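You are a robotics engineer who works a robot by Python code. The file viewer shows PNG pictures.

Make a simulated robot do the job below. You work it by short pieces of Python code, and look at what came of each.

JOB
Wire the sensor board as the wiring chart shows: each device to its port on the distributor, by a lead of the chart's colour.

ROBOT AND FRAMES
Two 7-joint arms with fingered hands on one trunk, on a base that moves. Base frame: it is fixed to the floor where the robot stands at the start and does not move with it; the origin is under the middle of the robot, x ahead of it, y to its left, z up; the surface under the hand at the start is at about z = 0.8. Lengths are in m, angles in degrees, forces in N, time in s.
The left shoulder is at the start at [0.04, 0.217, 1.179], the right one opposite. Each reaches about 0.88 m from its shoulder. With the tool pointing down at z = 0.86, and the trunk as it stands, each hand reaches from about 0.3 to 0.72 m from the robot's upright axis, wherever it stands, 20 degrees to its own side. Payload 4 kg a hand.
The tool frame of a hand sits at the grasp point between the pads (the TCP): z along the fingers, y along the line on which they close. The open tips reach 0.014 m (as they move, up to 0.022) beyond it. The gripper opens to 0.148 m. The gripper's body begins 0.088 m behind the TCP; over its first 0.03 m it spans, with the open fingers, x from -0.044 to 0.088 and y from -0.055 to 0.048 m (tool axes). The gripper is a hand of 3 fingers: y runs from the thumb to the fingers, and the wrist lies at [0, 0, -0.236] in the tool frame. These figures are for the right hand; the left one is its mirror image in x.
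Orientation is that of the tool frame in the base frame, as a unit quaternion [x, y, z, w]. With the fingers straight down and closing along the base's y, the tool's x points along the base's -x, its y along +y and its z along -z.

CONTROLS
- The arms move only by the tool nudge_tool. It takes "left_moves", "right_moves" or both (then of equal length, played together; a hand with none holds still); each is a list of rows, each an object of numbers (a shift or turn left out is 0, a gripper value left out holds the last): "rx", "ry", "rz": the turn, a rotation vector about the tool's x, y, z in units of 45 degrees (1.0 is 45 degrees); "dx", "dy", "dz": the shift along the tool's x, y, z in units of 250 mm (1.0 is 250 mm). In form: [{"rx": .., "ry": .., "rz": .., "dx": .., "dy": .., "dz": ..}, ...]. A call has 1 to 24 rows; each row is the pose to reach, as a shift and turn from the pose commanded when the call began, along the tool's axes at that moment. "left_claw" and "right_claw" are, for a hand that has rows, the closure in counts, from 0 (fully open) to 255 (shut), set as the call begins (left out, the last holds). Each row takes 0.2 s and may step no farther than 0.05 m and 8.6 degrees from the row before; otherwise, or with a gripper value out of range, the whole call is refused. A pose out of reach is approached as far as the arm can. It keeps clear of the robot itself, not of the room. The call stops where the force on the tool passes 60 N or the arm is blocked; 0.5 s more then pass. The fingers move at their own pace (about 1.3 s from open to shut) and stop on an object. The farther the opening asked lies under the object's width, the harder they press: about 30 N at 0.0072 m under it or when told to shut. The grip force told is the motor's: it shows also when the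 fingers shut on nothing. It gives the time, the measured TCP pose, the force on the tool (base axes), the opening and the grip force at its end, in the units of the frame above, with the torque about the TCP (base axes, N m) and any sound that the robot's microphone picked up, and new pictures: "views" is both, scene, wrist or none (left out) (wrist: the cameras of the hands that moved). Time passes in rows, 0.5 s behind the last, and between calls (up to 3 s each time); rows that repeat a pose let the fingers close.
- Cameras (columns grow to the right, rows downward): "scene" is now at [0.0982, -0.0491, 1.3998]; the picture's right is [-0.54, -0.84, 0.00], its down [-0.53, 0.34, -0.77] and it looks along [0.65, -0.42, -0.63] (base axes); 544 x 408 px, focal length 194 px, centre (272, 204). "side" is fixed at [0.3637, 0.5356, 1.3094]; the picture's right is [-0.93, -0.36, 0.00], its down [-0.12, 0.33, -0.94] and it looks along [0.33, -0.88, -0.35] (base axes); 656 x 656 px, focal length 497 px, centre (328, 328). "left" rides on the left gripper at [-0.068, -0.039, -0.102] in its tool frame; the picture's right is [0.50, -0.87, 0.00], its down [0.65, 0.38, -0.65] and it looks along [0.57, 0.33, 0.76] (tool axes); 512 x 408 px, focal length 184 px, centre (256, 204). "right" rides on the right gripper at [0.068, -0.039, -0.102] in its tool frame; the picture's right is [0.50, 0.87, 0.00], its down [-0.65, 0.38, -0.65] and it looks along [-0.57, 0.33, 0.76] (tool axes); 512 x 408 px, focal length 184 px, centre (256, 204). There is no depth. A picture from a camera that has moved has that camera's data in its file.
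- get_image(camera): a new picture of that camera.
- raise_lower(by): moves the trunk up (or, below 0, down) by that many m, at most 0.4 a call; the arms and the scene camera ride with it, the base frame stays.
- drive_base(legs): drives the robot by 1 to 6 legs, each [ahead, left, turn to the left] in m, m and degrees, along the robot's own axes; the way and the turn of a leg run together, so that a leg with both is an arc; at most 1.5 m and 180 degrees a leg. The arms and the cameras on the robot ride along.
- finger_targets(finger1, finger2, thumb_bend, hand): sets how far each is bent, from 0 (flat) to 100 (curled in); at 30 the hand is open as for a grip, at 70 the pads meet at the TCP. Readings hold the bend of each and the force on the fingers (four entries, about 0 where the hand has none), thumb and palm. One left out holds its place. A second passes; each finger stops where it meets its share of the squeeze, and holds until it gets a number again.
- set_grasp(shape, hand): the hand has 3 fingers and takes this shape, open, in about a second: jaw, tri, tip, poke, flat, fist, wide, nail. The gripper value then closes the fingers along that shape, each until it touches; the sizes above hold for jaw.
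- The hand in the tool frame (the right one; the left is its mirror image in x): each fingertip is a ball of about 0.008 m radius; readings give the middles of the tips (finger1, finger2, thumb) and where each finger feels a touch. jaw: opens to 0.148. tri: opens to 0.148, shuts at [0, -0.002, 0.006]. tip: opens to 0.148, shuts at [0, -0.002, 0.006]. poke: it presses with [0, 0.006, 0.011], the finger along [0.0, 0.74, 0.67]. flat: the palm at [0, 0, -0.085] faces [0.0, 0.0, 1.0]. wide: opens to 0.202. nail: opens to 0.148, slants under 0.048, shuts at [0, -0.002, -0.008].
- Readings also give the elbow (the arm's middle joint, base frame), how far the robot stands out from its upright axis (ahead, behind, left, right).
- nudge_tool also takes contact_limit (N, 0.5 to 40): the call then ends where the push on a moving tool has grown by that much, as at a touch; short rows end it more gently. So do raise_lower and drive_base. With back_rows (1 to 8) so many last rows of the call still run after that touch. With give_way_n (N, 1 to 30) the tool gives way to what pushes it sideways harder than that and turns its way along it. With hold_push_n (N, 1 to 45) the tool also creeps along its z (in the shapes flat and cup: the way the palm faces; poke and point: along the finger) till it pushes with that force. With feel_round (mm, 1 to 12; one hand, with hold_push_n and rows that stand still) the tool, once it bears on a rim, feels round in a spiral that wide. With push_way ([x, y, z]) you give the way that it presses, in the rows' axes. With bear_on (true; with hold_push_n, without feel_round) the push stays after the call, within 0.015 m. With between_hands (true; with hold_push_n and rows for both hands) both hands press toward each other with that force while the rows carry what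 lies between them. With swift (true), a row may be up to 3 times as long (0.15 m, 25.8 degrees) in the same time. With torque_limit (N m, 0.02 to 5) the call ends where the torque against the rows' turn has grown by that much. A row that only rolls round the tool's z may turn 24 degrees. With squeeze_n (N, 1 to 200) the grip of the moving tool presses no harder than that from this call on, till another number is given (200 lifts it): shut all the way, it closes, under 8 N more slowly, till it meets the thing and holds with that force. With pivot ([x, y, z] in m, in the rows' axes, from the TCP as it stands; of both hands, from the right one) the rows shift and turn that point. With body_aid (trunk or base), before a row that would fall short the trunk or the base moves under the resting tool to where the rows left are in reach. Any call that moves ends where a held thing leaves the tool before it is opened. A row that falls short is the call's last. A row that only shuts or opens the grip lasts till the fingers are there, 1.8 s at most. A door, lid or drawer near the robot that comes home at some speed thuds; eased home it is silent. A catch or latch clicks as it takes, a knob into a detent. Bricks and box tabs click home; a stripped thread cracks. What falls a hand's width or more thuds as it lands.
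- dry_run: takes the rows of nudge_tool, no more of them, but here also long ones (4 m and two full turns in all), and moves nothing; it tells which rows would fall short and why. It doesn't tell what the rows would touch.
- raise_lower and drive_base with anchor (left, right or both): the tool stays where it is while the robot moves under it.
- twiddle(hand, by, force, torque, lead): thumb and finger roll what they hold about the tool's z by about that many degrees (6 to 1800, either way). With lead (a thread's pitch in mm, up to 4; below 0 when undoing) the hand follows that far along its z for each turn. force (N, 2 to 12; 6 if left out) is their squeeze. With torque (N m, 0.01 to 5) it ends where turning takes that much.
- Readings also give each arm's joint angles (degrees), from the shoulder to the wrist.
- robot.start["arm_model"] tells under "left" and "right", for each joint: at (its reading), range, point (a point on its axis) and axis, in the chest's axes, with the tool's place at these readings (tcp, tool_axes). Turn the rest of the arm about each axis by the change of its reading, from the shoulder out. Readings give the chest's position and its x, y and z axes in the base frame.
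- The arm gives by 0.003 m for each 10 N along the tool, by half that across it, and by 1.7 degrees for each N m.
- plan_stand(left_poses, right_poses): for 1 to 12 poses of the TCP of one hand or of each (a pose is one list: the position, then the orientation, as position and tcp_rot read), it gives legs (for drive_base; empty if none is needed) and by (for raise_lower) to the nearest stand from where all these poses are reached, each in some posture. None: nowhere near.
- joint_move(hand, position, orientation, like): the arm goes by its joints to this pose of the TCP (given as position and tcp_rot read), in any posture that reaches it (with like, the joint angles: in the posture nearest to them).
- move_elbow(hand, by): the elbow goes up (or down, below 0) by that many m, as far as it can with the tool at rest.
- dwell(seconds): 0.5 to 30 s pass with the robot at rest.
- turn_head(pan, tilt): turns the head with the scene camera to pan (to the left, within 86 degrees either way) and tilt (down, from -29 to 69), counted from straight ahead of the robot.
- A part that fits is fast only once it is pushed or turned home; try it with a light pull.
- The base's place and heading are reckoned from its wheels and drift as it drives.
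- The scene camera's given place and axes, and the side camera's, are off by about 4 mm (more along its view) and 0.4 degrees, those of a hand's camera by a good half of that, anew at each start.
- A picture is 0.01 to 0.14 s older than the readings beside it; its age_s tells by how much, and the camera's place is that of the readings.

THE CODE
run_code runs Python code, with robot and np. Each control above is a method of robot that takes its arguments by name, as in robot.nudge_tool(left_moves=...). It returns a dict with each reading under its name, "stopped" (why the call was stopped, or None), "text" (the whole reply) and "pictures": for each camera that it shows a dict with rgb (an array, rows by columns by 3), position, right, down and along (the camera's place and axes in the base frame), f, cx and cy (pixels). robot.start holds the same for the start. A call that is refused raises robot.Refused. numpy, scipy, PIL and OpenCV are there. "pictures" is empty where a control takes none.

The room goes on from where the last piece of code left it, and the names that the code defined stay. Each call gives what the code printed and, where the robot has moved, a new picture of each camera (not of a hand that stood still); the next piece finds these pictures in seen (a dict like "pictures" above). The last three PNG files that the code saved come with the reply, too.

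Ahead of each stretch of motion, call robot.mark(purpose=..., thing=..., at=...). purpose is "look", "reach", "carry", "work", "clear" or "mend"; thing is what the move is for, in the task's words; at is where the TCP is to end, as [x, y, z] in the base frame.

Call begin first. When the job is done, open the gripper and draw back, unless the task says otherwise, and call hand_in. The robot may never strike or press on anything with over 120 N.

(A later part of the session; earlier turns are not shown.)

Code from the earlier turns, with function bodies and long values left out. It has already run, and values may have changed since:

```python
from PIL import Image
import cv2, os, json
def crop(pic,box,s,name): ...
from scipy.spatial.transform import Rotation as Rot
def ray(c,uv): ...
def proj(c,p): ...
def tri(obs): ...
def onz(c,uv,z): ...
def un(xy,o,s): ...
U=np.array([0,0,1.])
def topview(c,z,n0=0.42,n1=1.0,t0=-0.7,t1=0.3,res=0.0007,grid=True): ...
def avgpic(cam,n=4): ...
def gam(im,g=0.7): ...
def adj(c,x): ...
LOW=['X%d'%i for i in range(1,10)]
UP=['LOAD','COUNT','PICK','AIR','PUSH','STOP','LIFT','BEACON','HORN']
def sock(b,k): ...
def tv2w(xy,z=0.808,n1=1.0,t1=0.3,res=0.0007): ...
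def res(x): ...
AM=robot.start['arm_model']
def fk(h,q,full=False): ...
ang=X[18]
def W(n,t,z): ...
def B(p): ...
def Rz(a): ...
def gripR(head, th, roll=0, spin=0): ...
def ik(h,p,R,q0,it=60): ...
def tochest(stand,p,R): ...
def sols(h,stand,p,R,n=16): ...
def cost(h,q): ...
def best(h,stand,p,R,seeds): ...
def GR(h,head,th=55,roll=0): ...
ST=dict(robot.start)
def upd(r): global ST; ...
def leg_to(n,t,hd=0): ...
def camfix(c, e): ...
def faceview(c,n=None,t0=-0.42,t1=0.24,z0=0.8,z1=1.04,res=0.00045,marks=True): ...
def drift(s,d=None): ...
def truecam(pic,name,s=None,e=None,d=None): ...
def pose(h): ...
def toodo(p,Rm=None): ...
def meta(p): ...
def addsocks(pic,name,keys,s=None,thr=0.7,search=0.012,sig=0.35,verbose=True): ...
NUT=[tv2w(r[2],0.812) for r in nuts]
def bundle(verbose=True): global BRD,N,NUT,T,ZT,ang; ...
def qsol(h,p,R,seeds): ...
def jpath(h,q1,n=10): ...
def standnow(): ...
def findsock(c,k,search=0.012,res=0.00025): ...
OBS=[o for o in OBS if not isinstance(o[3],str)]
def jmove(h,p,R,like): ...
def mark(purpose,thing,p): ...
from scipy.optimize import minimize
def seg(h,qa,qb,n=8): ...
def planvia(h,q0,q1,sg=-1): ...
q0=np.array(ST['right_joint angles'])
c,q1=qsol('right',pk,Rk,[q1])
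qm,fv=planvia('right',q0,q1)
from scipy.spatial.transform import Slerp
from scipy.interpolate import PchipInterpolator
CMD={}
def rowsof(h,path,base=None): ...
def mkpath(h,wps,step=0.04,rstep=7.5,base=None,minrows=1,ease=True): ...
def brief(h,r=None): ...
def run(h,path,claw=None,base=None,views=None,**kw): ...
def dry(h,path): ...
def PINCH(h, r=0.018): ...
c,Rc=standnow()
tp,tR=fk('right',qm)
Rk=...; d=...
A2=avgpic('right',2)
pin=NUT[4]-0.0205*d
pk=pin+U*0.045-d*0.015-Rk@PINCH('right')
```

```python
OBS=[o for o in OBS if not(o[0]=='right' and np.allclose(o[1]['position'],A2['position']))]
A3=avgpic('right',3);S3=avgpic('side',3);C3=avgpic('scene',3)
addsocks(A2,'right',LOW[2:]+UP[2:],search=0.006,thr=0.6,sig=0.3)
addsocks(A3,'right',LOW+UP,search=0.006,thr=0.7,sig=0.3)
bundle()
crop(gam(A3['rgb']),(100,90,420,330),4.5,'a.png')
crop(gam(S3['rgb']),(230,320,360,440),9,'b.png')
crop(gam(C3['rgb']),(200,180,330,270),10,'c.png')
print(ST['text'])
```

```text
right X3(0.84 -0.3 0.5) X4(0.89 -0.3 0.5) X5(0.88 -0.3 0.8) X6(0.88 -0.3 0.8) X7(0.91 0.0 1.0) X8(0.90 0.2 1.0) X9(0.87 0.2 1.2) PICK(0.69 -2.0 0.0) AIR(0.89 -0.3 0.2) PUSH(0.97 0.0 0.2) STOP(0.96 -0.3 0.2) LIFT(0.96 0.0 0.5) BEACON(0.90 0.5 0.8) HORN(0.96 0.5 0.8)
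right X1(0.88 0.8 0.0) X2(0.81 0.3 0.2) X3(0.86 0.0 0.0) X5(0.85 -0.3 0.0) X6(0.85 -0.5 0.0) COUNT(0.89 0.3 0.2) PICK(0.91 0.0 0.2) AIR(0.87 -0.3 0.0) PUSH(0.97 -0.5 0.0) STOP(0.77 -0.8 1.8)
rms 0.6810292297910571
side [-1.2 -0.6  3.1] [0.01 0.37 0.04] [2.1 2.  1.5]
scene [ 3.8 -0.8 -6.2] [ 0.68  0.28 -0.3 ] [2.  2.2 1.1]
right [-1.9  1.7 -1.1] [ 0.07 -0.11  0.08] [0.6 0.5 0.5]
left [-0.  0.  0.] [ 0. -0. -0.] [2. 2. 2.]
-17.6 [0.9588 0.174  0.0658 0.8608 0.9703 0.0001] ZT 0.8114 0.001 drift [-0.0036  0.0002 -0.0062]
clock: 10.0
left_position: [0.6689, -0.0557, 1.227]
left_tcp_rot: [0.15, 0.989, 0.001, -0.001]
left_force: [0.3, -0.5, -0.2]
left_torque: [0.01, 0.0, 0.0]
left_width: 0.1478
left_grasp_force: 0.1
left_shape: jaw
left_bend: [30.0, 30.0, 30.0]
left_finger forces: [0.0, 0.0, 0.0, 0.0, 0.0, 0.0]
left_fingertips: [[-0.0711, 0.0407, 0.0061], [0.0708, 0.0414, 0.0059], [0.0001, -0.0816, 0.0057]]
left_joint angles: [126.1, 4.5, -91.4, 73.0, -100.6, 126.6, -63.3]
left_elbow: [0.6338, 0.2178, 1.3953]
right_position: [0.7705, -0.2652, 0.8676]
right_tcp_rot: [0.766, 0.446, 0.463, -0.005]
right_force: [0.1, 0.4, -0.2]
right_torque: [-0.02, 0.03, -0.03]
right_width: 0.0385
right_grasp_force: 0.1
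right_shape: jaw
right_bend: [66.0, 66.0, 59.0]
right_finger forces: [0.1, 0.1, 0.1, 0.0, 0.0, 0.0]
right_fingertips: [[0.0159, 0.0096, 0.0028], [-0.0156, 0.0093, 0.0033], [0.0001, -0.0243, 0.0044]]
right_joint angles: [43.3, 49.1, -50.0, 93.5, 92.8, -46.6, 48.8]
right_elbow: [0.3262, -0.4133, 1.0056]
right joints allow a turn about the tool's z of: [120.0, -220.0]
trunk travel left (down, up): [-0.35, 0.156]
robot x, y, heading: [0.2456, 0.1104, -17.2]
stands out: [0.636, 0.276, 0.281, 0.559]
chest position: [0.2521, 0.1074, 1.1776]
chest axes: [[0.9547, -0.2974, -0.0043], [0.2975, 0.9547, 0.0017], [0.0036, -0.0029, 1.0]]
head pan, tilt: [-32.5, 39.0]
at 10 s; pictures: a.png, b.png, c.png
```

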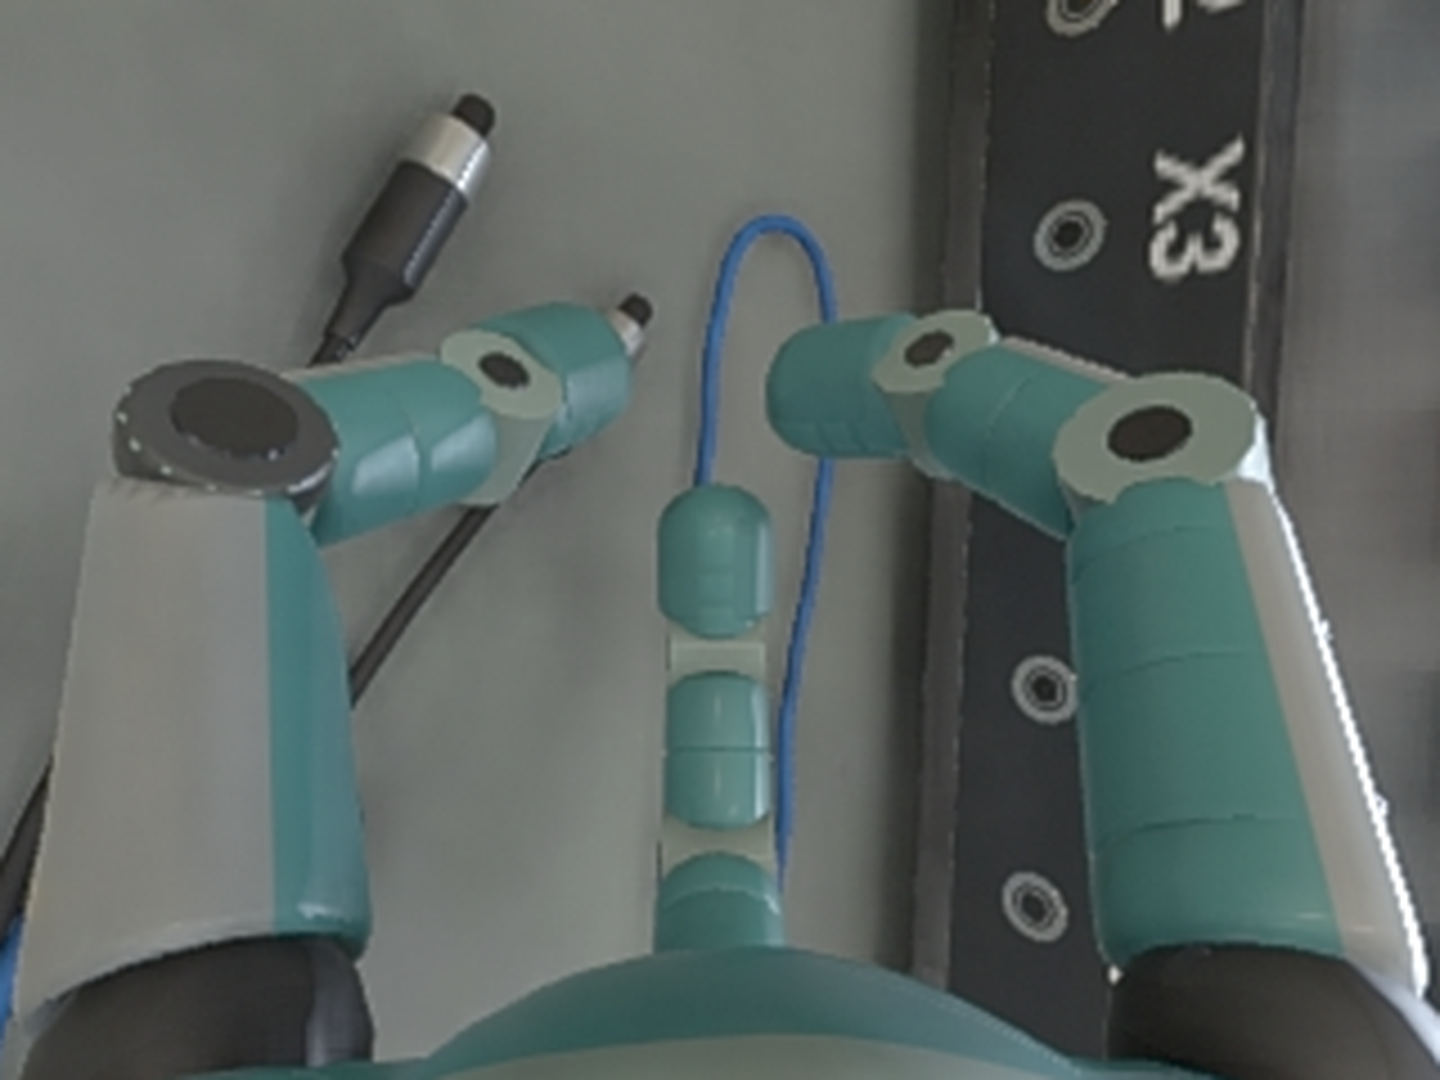

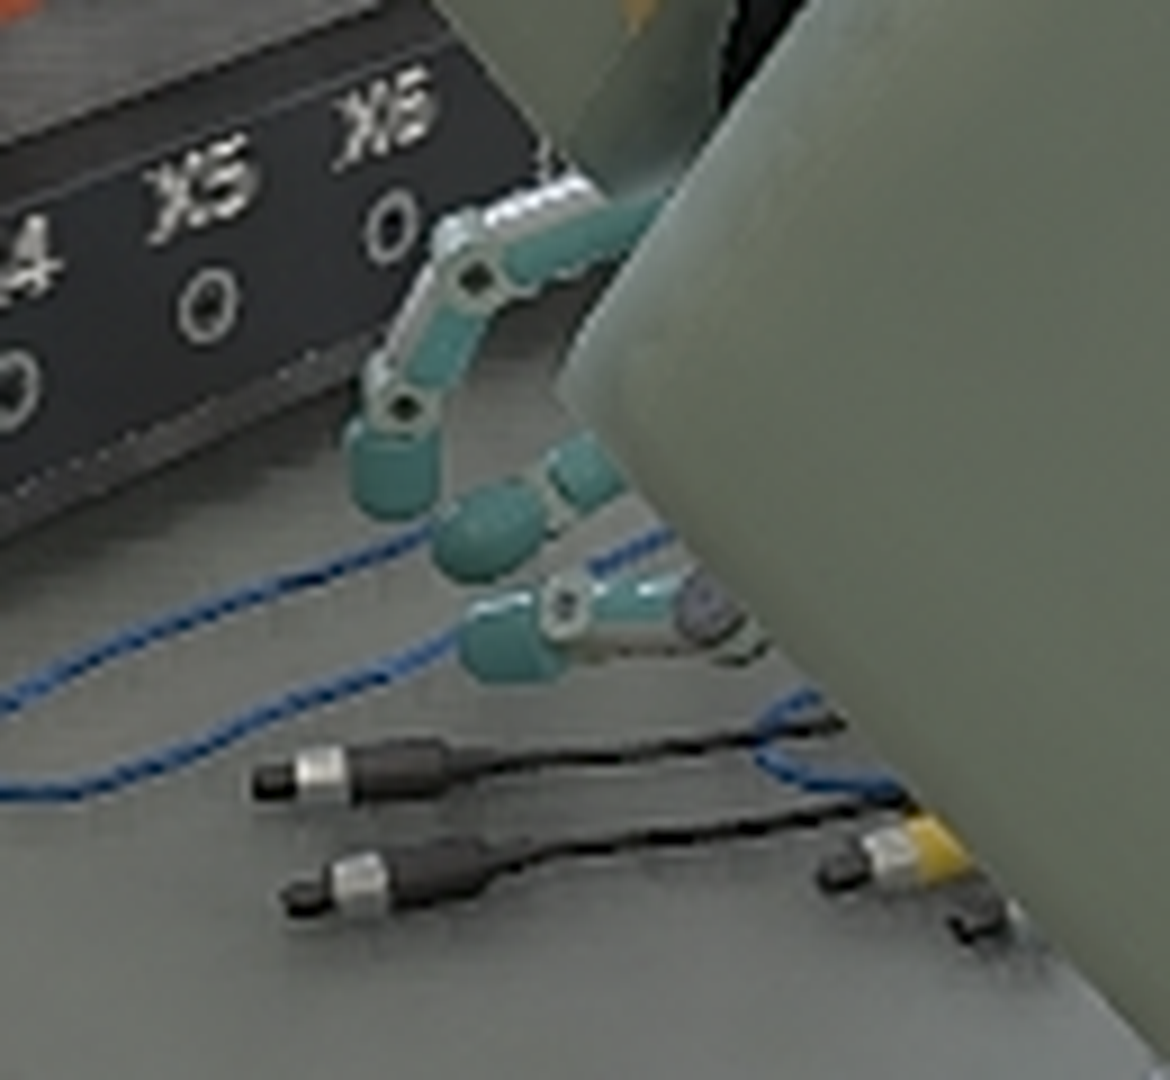

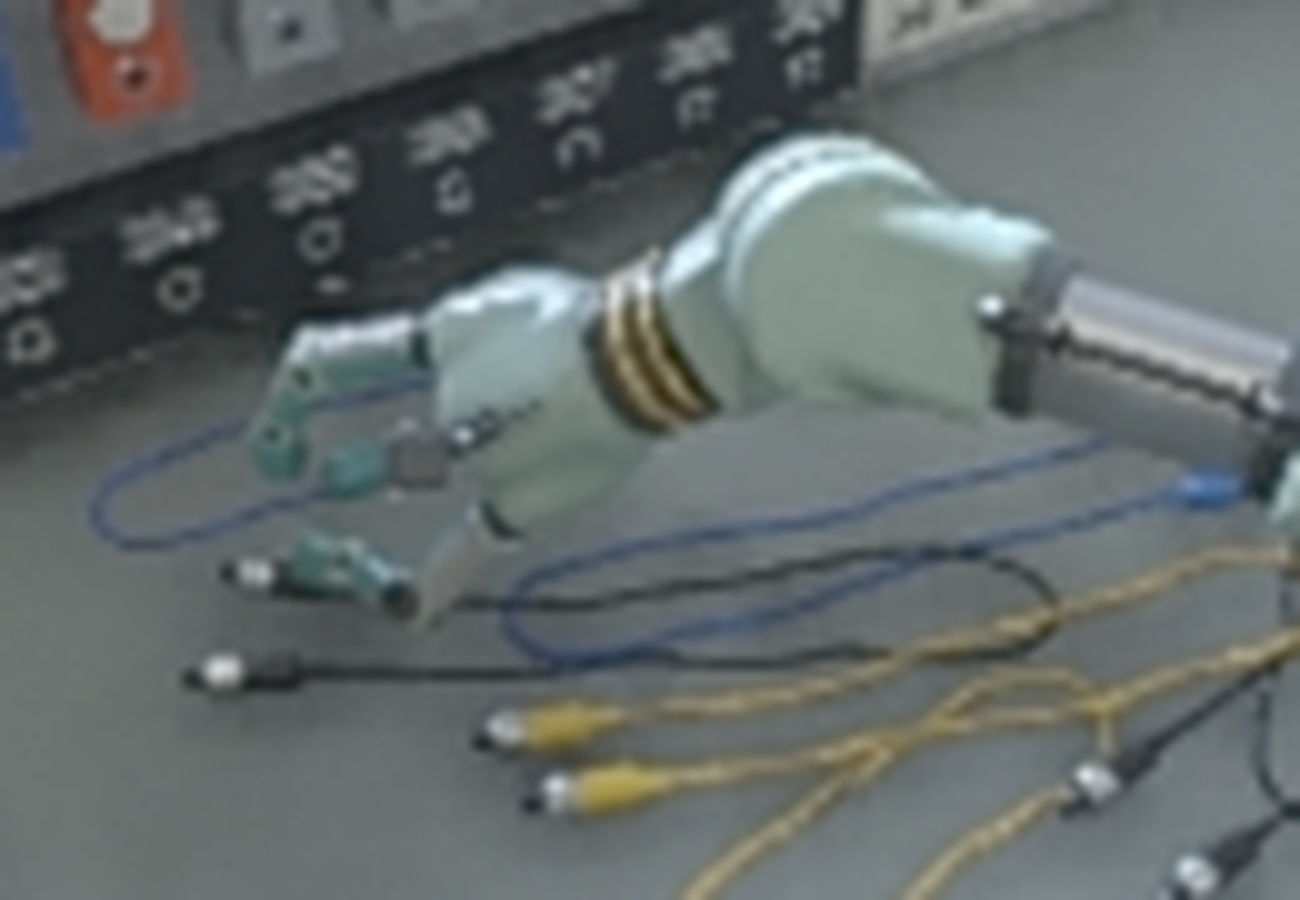

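```python
cw=truecam(A3,'right');cs=truecam(S3,'side');p0,R0=pose('right')
def totool(h,p):
    a,R=pose(h);return (np.asarray(p)-a)@R
for nm,a,b in [('f1 mid',(1148,432),(478,277)),('f1 dist',(928,348),(404,406)),('th mid',(232,416),(706,605)),('th dist',(503,370),(566,605))]:
    p,r=tri([(cw,un(a,(100,90),4.5)),(cs,un(b,(230,320),9))]);q=totool('right',p)
    o,dd=ray(cw,un(a,(100,90),4.5));o=totool('right',o);dd=R0.T@dd
    rad=np.array([.866,.5,0]) if 'f1' in nm else np.array([0,-1.,0]);tan=np.array([.5,-.866,0]) if 'f1' in nm else np.array([1.,0,0])
    q2=o+dd*(0.008-o@tan)/(dd@tan)
    print(nm,'r %.4f tan %.4f z %.4f'%(q@rad,q@tan,q[2]),r.round(1),'plane: r %.4f z %.4f'%(q2@rad,q2[2]))
def plugview(c,ctr,hd,z=None,res=0.0001,L=0.05,Wd=0.03):
    d=Rz(hd+np.degrees(ang))[:,0];l=np.cross(U,d)
    a=np.arange(-L,L,res);b=np.arange(Wd,-Wd,-res)
    G=ctr+a[None,:,None]*d+b[:,None,None]*l
    uv=proj(c,G)-0.5
    im=gam(cv2.remap(np.ascontiguousarray(c['rgb']),uv[...,0].astype('f4'),uv[...,1].astype('f4'),cv2.INTER_CUBIC))
    for s in np.arange(-L,L,0.005):
        x=int(round((s+L)/res));cv2.line(im,(x,int(Wd/res)-4),(x,int(Wd/res)+4),(255,0,0),1);cv2.putText(im,'%d'%round(s*1000),(x-8,14),0,0.4,(255,0,0),1)
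    return im
Image.fromarray(np.vstack([plugview(cw,NUT[5],58),plugview(cs,NUT[5],58)])).save('a.png')
Image.fromarray(np.vstack([plugview(cw,NUT[4],48),plugview(cs,NUT[4],48)])).save('b.png')
Image.fromarray(np.vstack([plugview(cw,NUT[6],68),plugview(cs,NUT[6],68)])).save('c.png')
print(B(cw['position']))
```

```text
f1 mid r 0.0504 tan 0.0080 z -0.0402 [0.1 0.  0.  0.3] plane: r 0.0504 z -0.0401
f1 dist r 0.0350 tan 0.0072 z -0.0095 [0.2 0.  0.3 0.6] plane: r 0.0350 z -0.0107
th mid r 0.0568 tan 0.0074 z -0.0414 [-0.   0.  -0.1 -0. ] plane: r 0.0566 z -0.0421
th dist r 0.0355 tan 0.0067 z -0.0146 [-0.  0. -0. -0.] plane: r 0.0356 z -0.0166
[ 0.7162 -0.027   0.9576]
at 10 s; pictures: a.png, b.png, c.png
```

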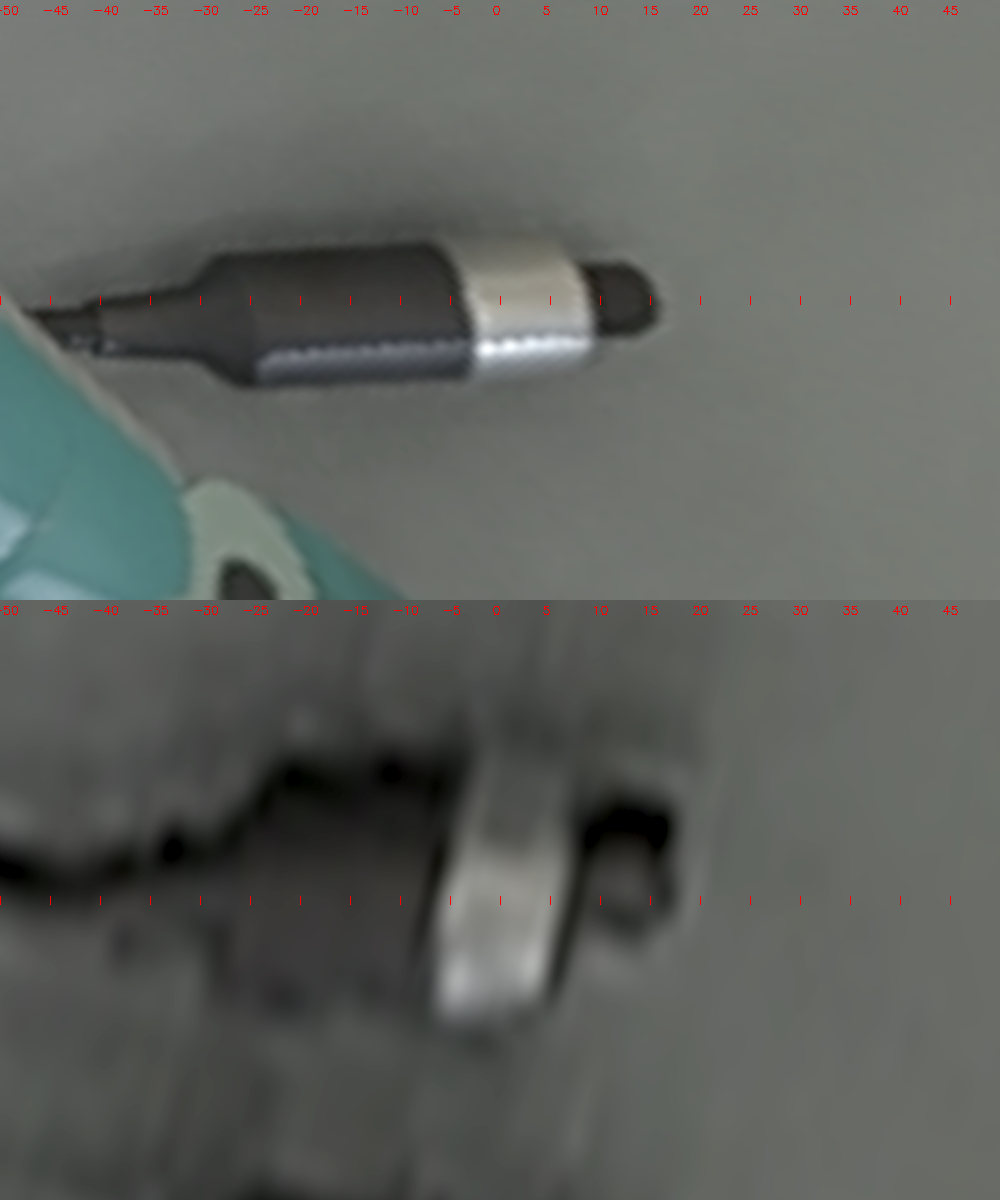

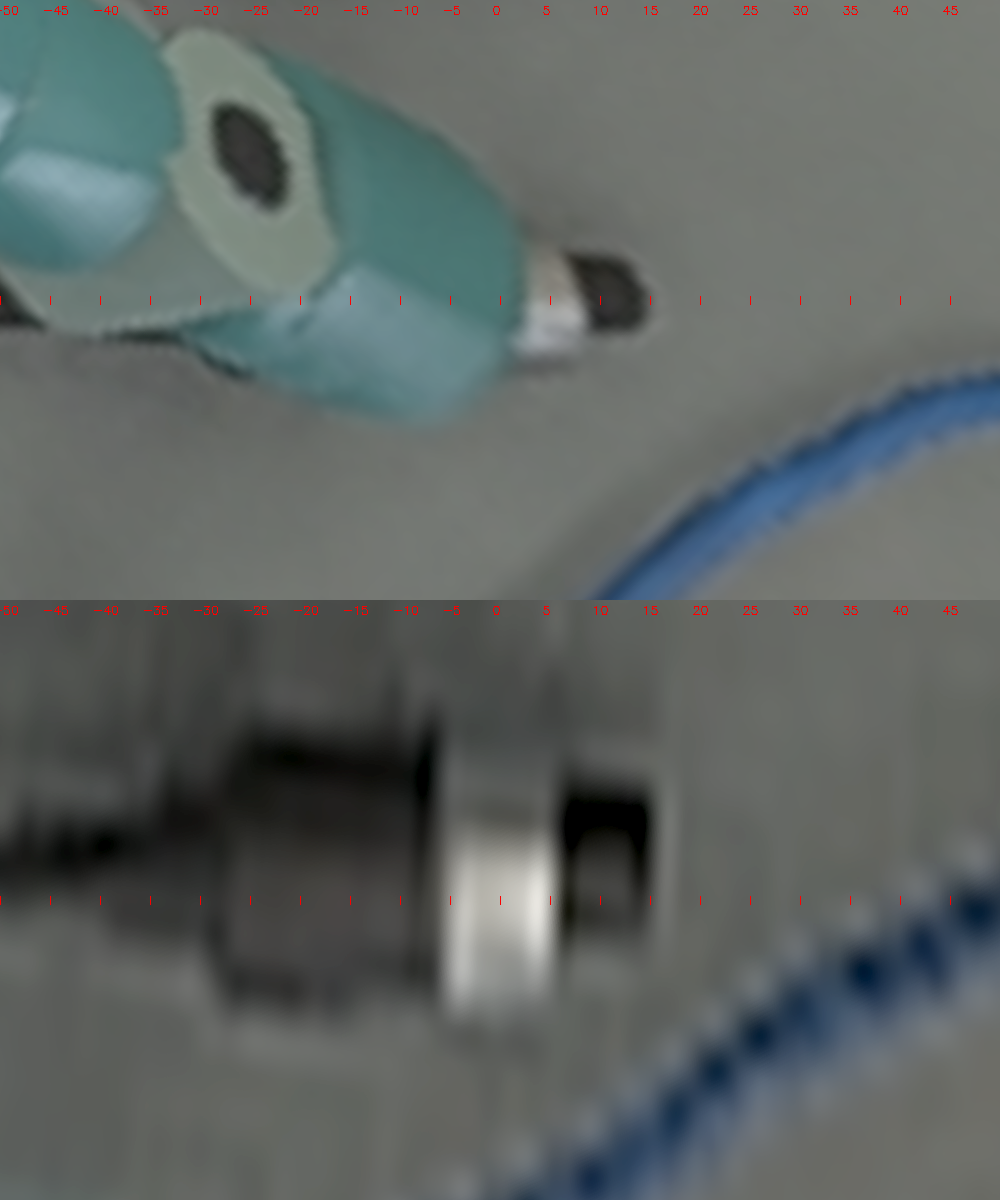

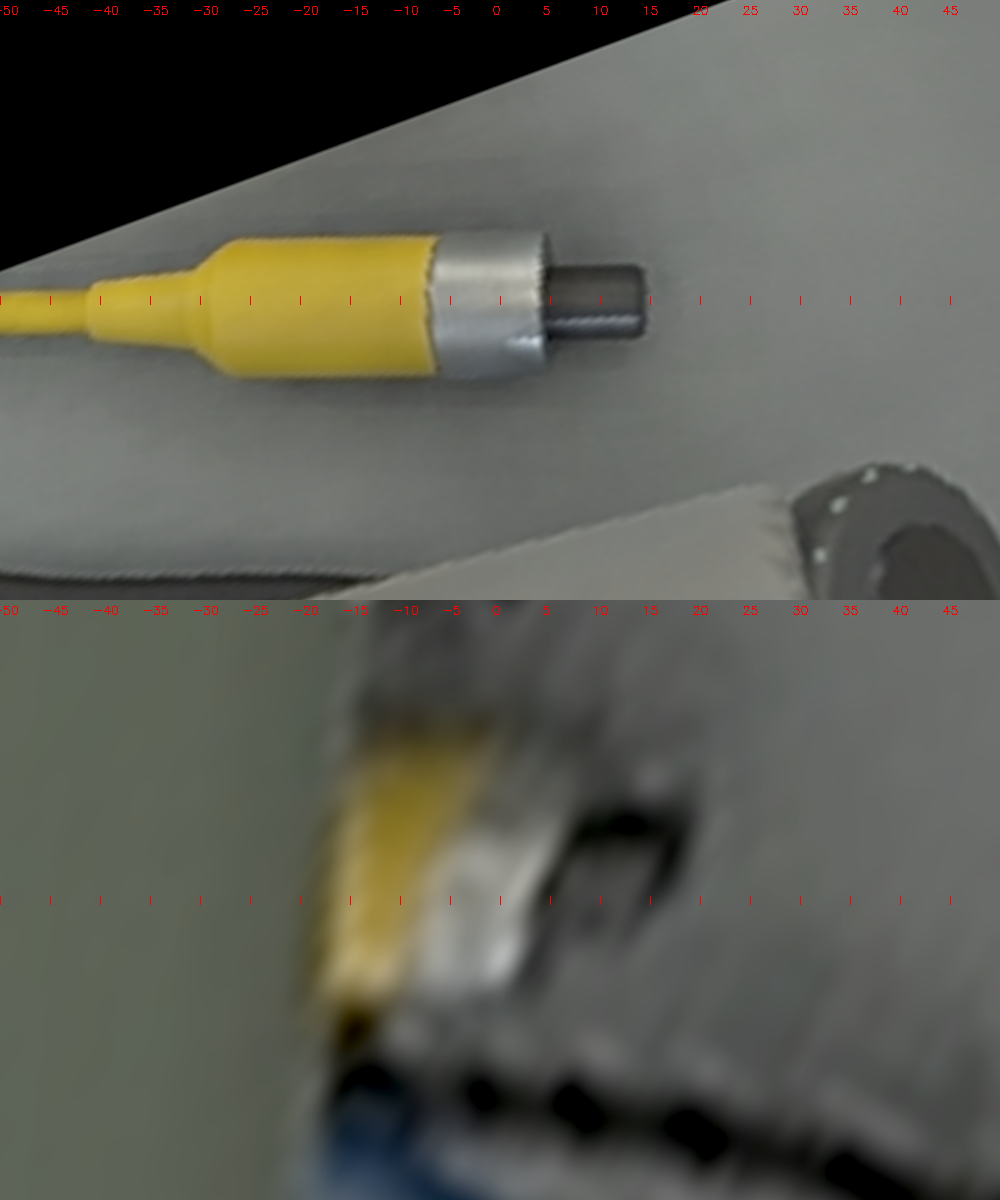

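```python
r=upd(robot.finger_targets(finger1=58,finger2=59,thumb_bend=59,hand='right'));brief('right')
A4=avgpic('right',2);S4=avgpic('side',2)
crop(gam(A4['rgb']),(100,90,420,330),4.5,'a.png')
crop(gam(S4['rgb']),(230,320,360,440),9,'b.png')
print(r['text'][:300])
```

```text
t 11.0 stop: None | right B [ 0.8101 -0.0243  0.8675] F [-0.3 -0.1 -0.3] Tq [ 0.   -0.01  0.01] w 0.0372 gf 0.1 bend [57.0, 59.0, 59.0] ff [0.0, 0.0, 0.0, 0.1, 0.0, 0.0]
   tips [[0.0284, 0.0158, 0.0062], [-0.0233, 0.0135, 0.0054], [-0.0001, -0.0284, 0.0058]] q [43.3, 49.0, -50.0, 93.5, 92.7, -46.6, 48.9]
clock: 11.0
left_position: [0.6692, -0.0557, 1.2268]
left_tcp_rot: [0.15, 0.989, 0.001, -0.001]
left_force: [-0.5, -0.6, -0.9]
left_mean force: [-0.02, 0.18, 0.19]
left_torque: [-0.02, 0.0, 0.05]
left_width: 0.1478
left_grasp_force: 0.1
left_shape: jaw
left_bend: [30.0, 30.0, 30.0]
left_finger force
at 11 s; pictures: scene, side, a.png, b.png
```

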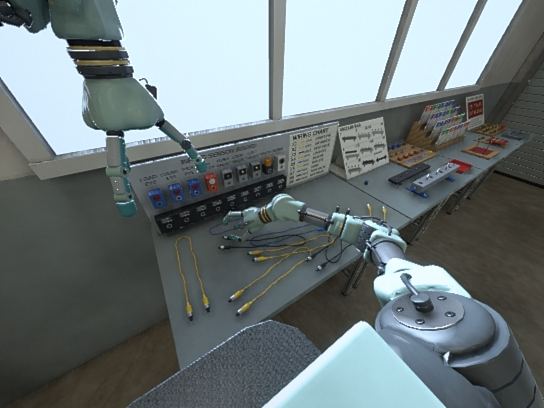

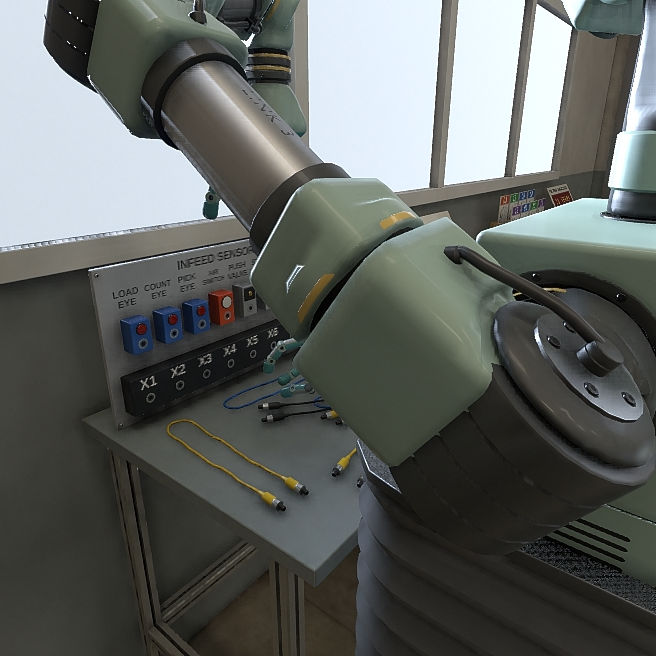

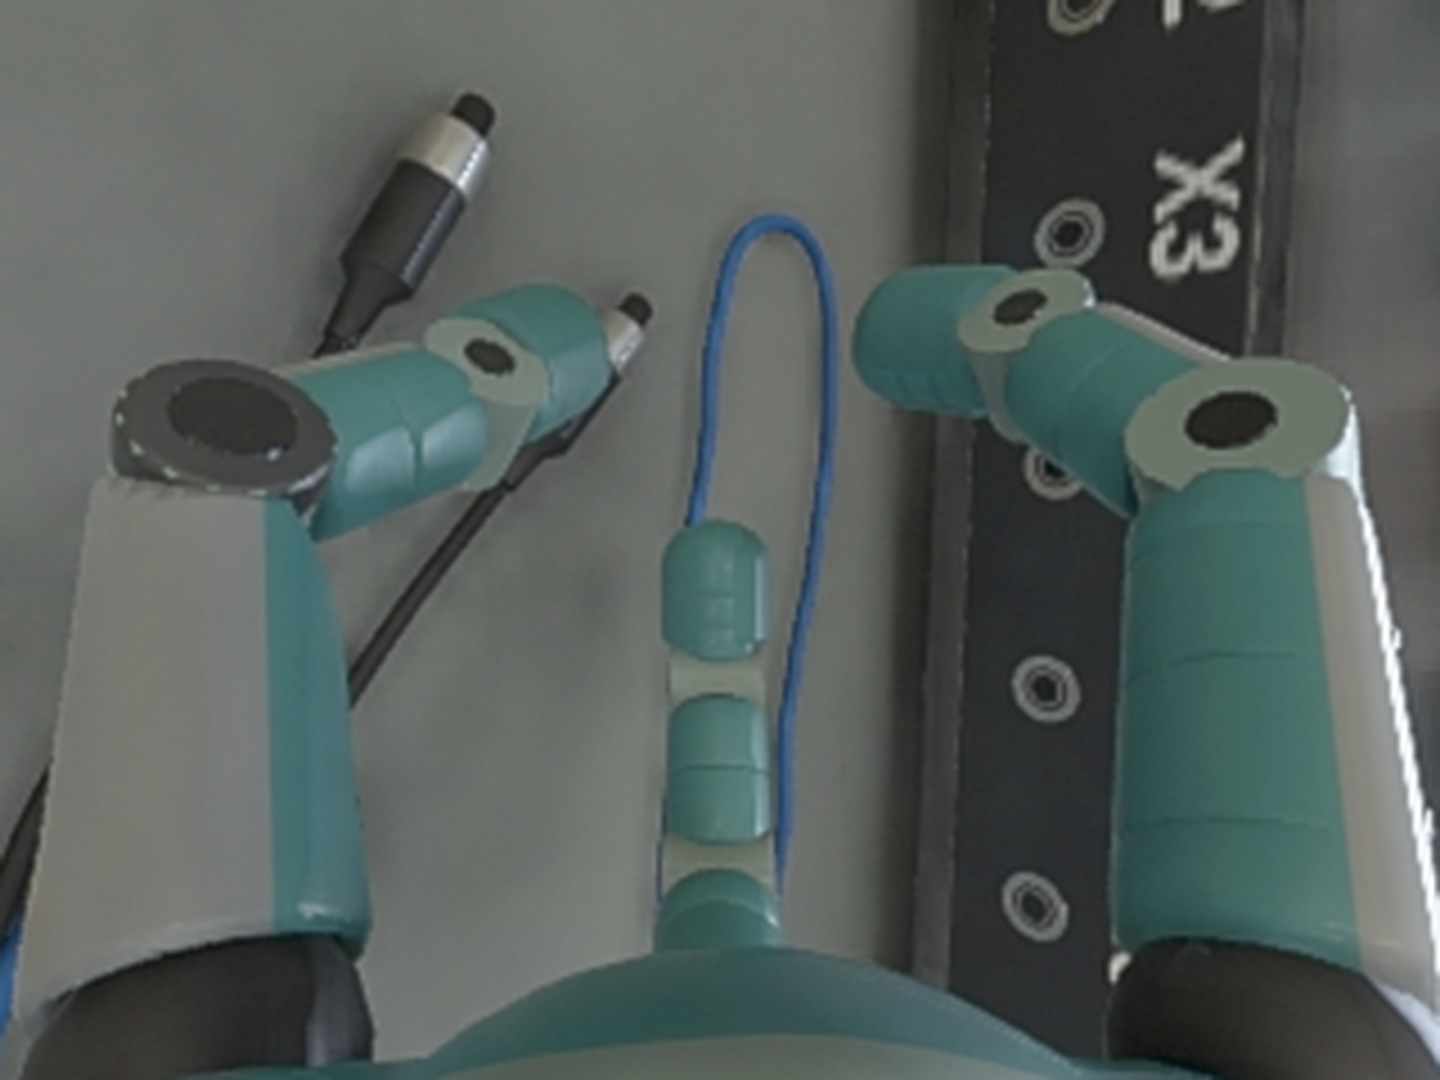

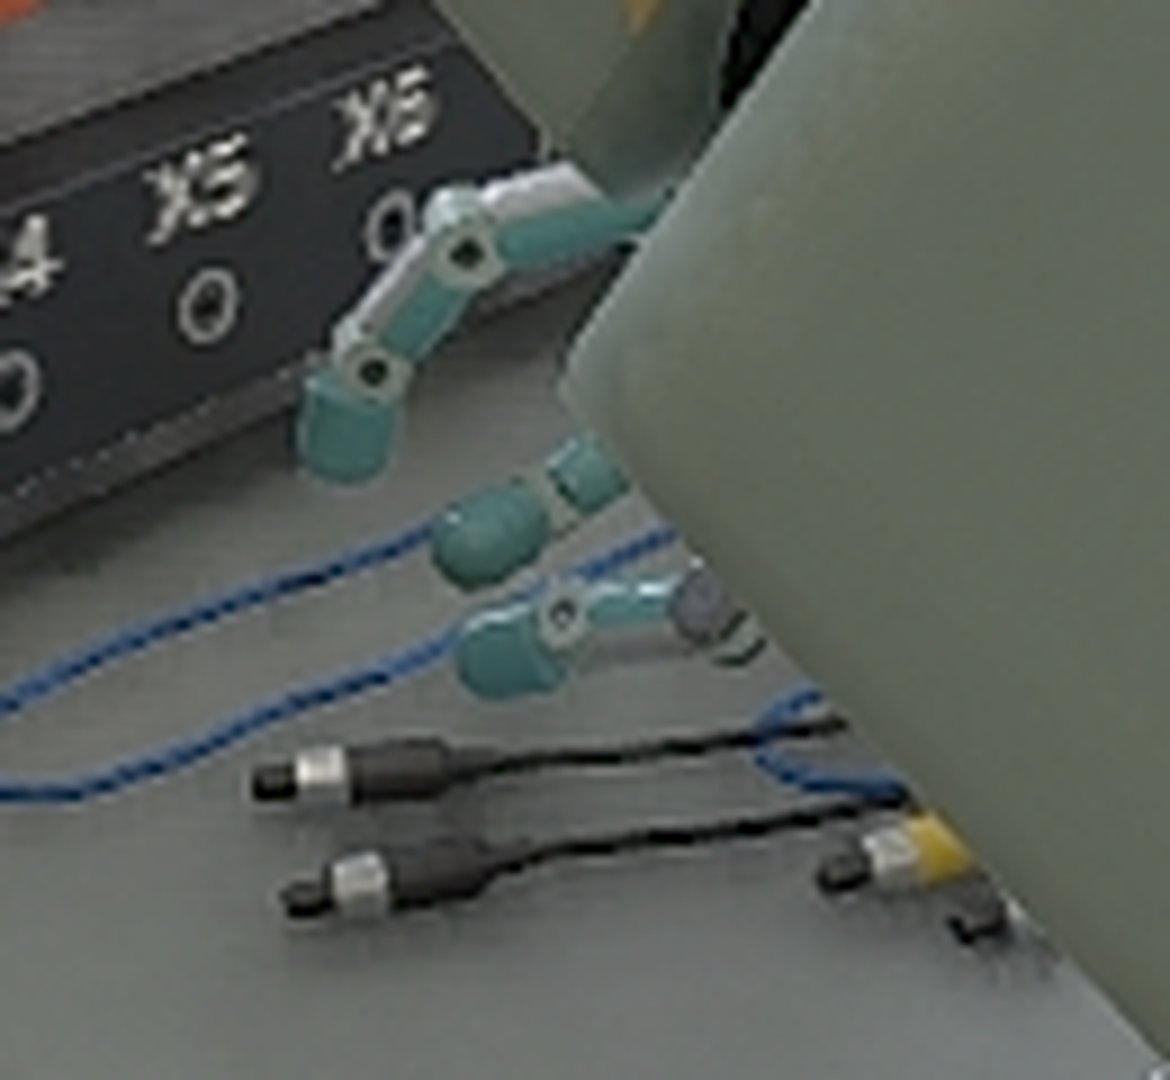

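```python
def rb(b): return 0.082-0.00185*(b-30)
def pinchnow(h):
    t=np.array(ST[h+'_fingertips']);return (t[1]+t[2])/2
def tipsB(h):
    p,R=pose(h);return B(p+np.array(ST[h+'_fingertips'])@R.T)
r=upd(robot.finger_targets(finger1=62,finger2=63,thumb_bend=63,hand='right'));brief('right')
hd=50;d=Rz(hd+np.degrees(ang))[:,0];Rk=GR('right',hd,53)
pin=NUT[4]-0.020*d
pk=pin-Rk@PINCH('right',0.0171)
tipoff=(Rk@(pinchnow('right')-PINCH('right',0.0171)))[2];print(tipoff)
pk[2]+=0.001-tipoff
r=run('right',mkpath('right',[(pk+U*0.02,Rk),(pk+U*0.006,Rk)],step=0.015))
print(tipsB('right'))
A5=avgpic('right',2)
Image.fromarray(plugview(truecam(A5,'right'),NUT[4],50)).save('a.png')
crop(gam(A5['rgb']),(150,110,370,260),6,'b.png')
```

```text
t 11.9 stop: None | right B [ 0.81   -0.0244  0.8675] F [-0.1  1.  -0.6] Tq [ 0.02  0.01 -0.01] w 0.0229 gf 0.0 bend [62.0, 63.0, 62.0] ff [0.0, 0.0, 0.0, 0.0, 0.0, 0.1]
   tips [[0.0202, 0.0113, 0.0059], [-0.0177, 0.0104, 0.0054], [0.0003, -0.0207, 0.0057]] q [43.3, 49.0, -50.0, 93.5, 92.7, -46.6, 48.9]
-0.000974742461159875
t 13.1 stop: None | right B [ 0.8213 -0.016   0.8304] F [-0.6  0.3 -0.1] Tq [ 0.01  0.01 -0.04] w 0.0229 gf 0.1 bend [62.0, 63.0, 62.0] ff [0.0, 0.0, 0.0, 0.0, 0.0, 0.1]
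   tips [[0.0202, 0.0113, 0.0059], [-0.0177, 0.0104, 0.0054], [0.0003, -0.0207, 0.0057]] q [43.4, 44.6, -51.0, 85.9, 95.7, -47.8, 41.1]
[[ 0.833  -0.0016  0.8454]
 [ 0.8339 -0.0288  0.819 ]
 [ 0.8065 -0.0056  0.8189]]
at 13 s; pictures: scene, right, side, a.png, b.png
```

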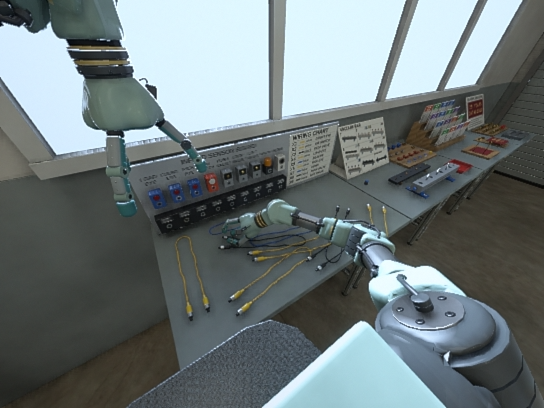

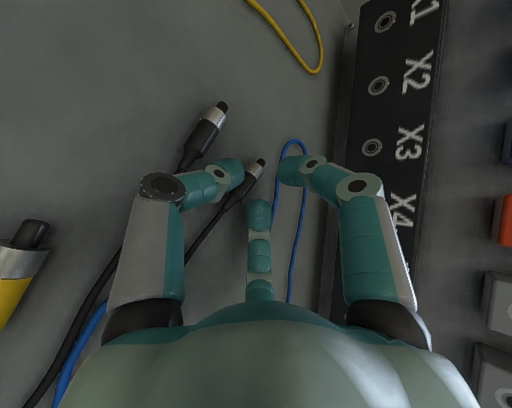

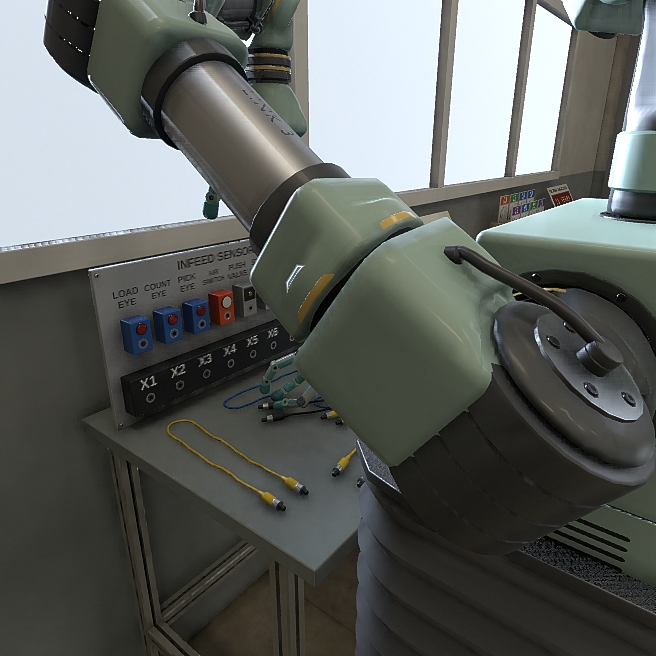

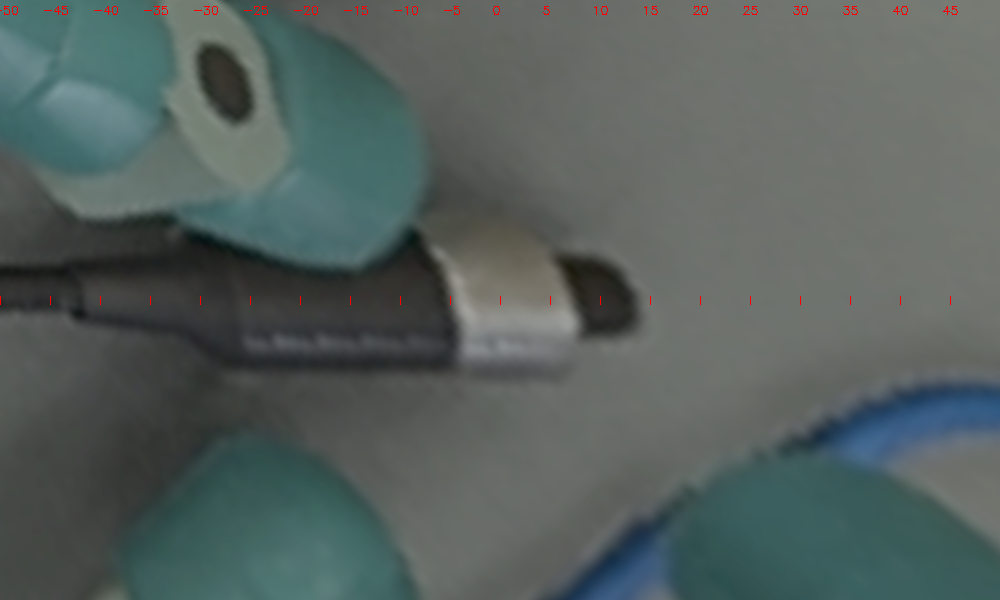

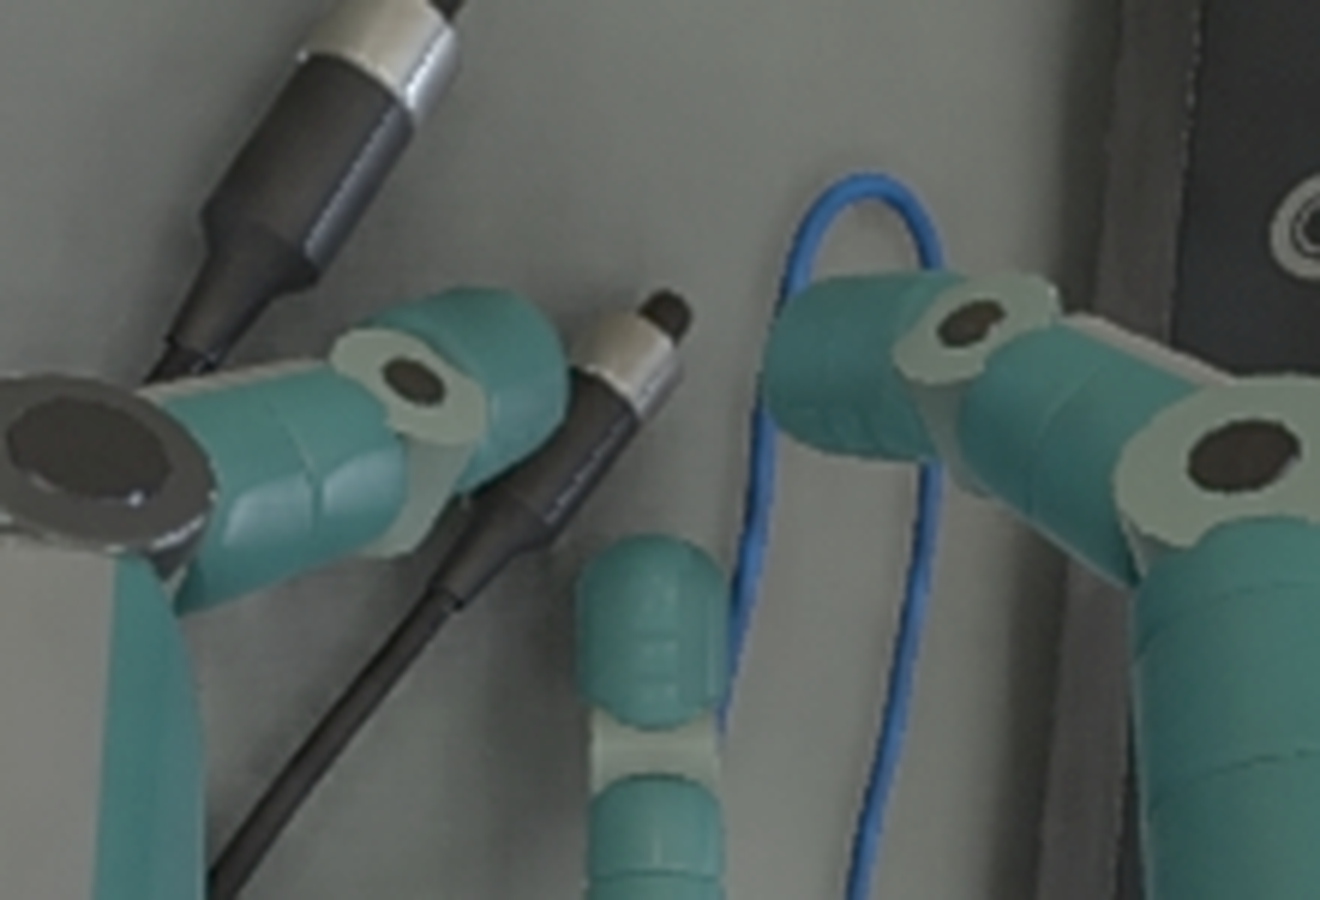

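```python
p0,R0=pose('right')
r=run('right',mkpath('right',[(p0-U*0.011-d*0.0008,R0)],step=0.002,ease=False),contact_limit=3)
print(tipsB('right'));print([l for l in r['text'].split('\n') if 'touch' in l or 'stop' in l])
```

```text
t 15.2 stop: stopped in row 6 (right hand): the force on the tool changed by as much as was asked; the commanded pose now lies on the row's line, as far along as the tool got | right B [ 0.8205 -0.0166  0.8207] F [ 0.1 -0.3  2.8] Tq [0.04 0.   0.02] w 0.0226 gf 1.5 bend [62.0, 63.0, 64.0] ff [0.0, 0.0, 0.0, 0.0, 2.9, 0.0]
   tips [[0.0202, 0.0113, 0.0059], [-0.0177, 0.0108, 0.0064], [-0.0003, -0.0217, 0.0076]] q [42.7, 44.1, -50.8, 84.9, 95.9, -47.1, 39.6]
[[ 0.8322 -0.0022  0.8357]
 [ 0.8338 -0.0289  0.8089]
 [ 0.8058 -0.005   0.8073]]
['right_touch: [-, -, [-0.0049, -0.0233, 0.0156]]', "stopped in row 6 (right hand): the force on the tool changed by as much as was asked; the commanded pose now lies on the row's line, as far along as the tool got"]
at 15 s; pictures: scene, right, side
```

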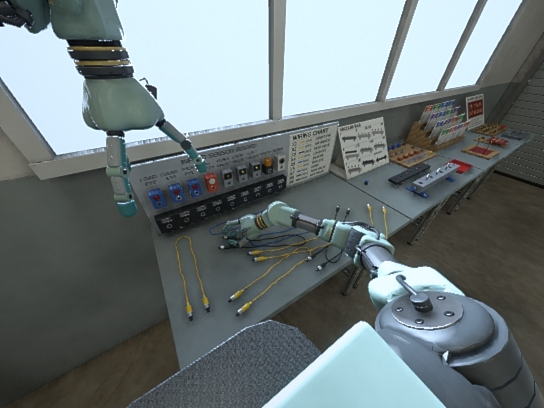

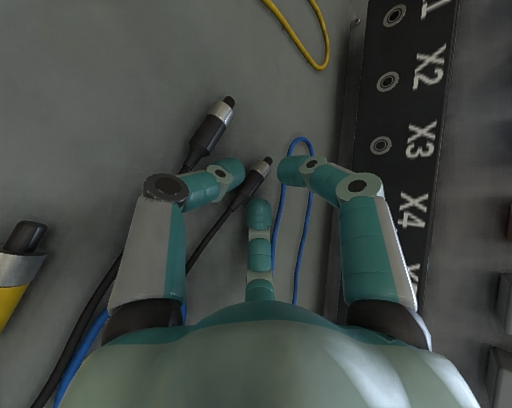

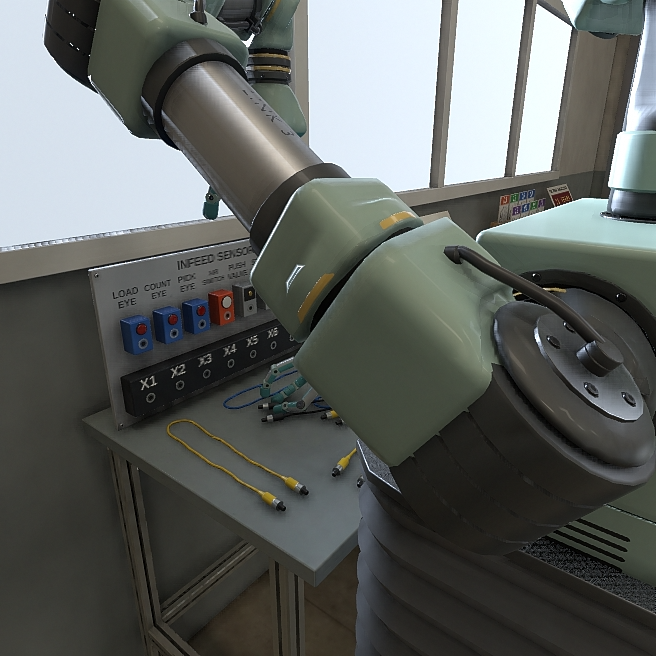

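```python
A6=avgpic('right',2);S6=avgpic('side',2)
a=Image.fromarray(gam(A5['rgb'])).crop((130,130,300,250)).resize((1190,840),Image.LANCZOS)
b=Image.fromarray(gam(A6['rgb'])).crop((130,130,300,250)).resize((1190,840),Image.LANCZOS)
Image.fromarray(np.vstack([np.array(a),np.array(b)])).save('a.png')
crop(gam(S6['rgb']),(245,355,345,435),12,'b.png')
Image.fromarray(np.vstack([plugview(truecam(A6,'right'),NUT[4],50),plugview(truecam(A6,'right'),NUT[5],58)])).save('c.png')
print(r['text'][r['text'].find('right_position'):])
```

```text
right_position: [0.7829, -0.2609, 0.8207]
right_tcp_rot: [0.764, 0.465, 0.447, -0.011]
right_force: [0.0, -0.3, 2.8]
right_torque: [0.04, -0.01, 0.02]
right_width: 0.0226
right_grasp_force: 1.5
right_shape: fingers
right_bend: [62.0, 63.0, 64.0]
right_finger forces: [0.0, 0.0, 0.0, 0.0, 2.9, 0.0]
right_fingertips: [[0.0202, 0.0113, 0.0059], [-0.0177, 0.0108, 0.0064], [-0.0003, -0.0217, 0.0076]]
right_touch: [-, -, [-0.0049, -0.0233, 0.0156]]
right_joint angles: [42.7, 44.1, -50.8, 84.9, 95.9, -47.1, 39.6]
right_elbow: [0.3476, -0.3945, 0.9868]
right joints allow a turn about the tool's z of: [130.0, -210.0]
trunk travel left (down, up): [-0.35, 0.156]
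robot x, y, heading: [0.2456, 0.1104, -17.2]
stands out: [0.65, 0.276, 0.281, 0.535]
chest position: [0.2522, 0.1074, 1.1776]
chest axes: [[0.9547, -0.2975, -0.0044], [0.2975, 0.9547, 0.0016], [0.0037, -0.0028, 1.0]]
head pan, tilt: [-32.5, 39.0]
stopped in row 6 (right hand): the force on the tool changed by as much as was asked; the commanded pose now lies on the row's line, as far along as the tool got
at 15 s; pictures: a.png, b.png, c.png
```

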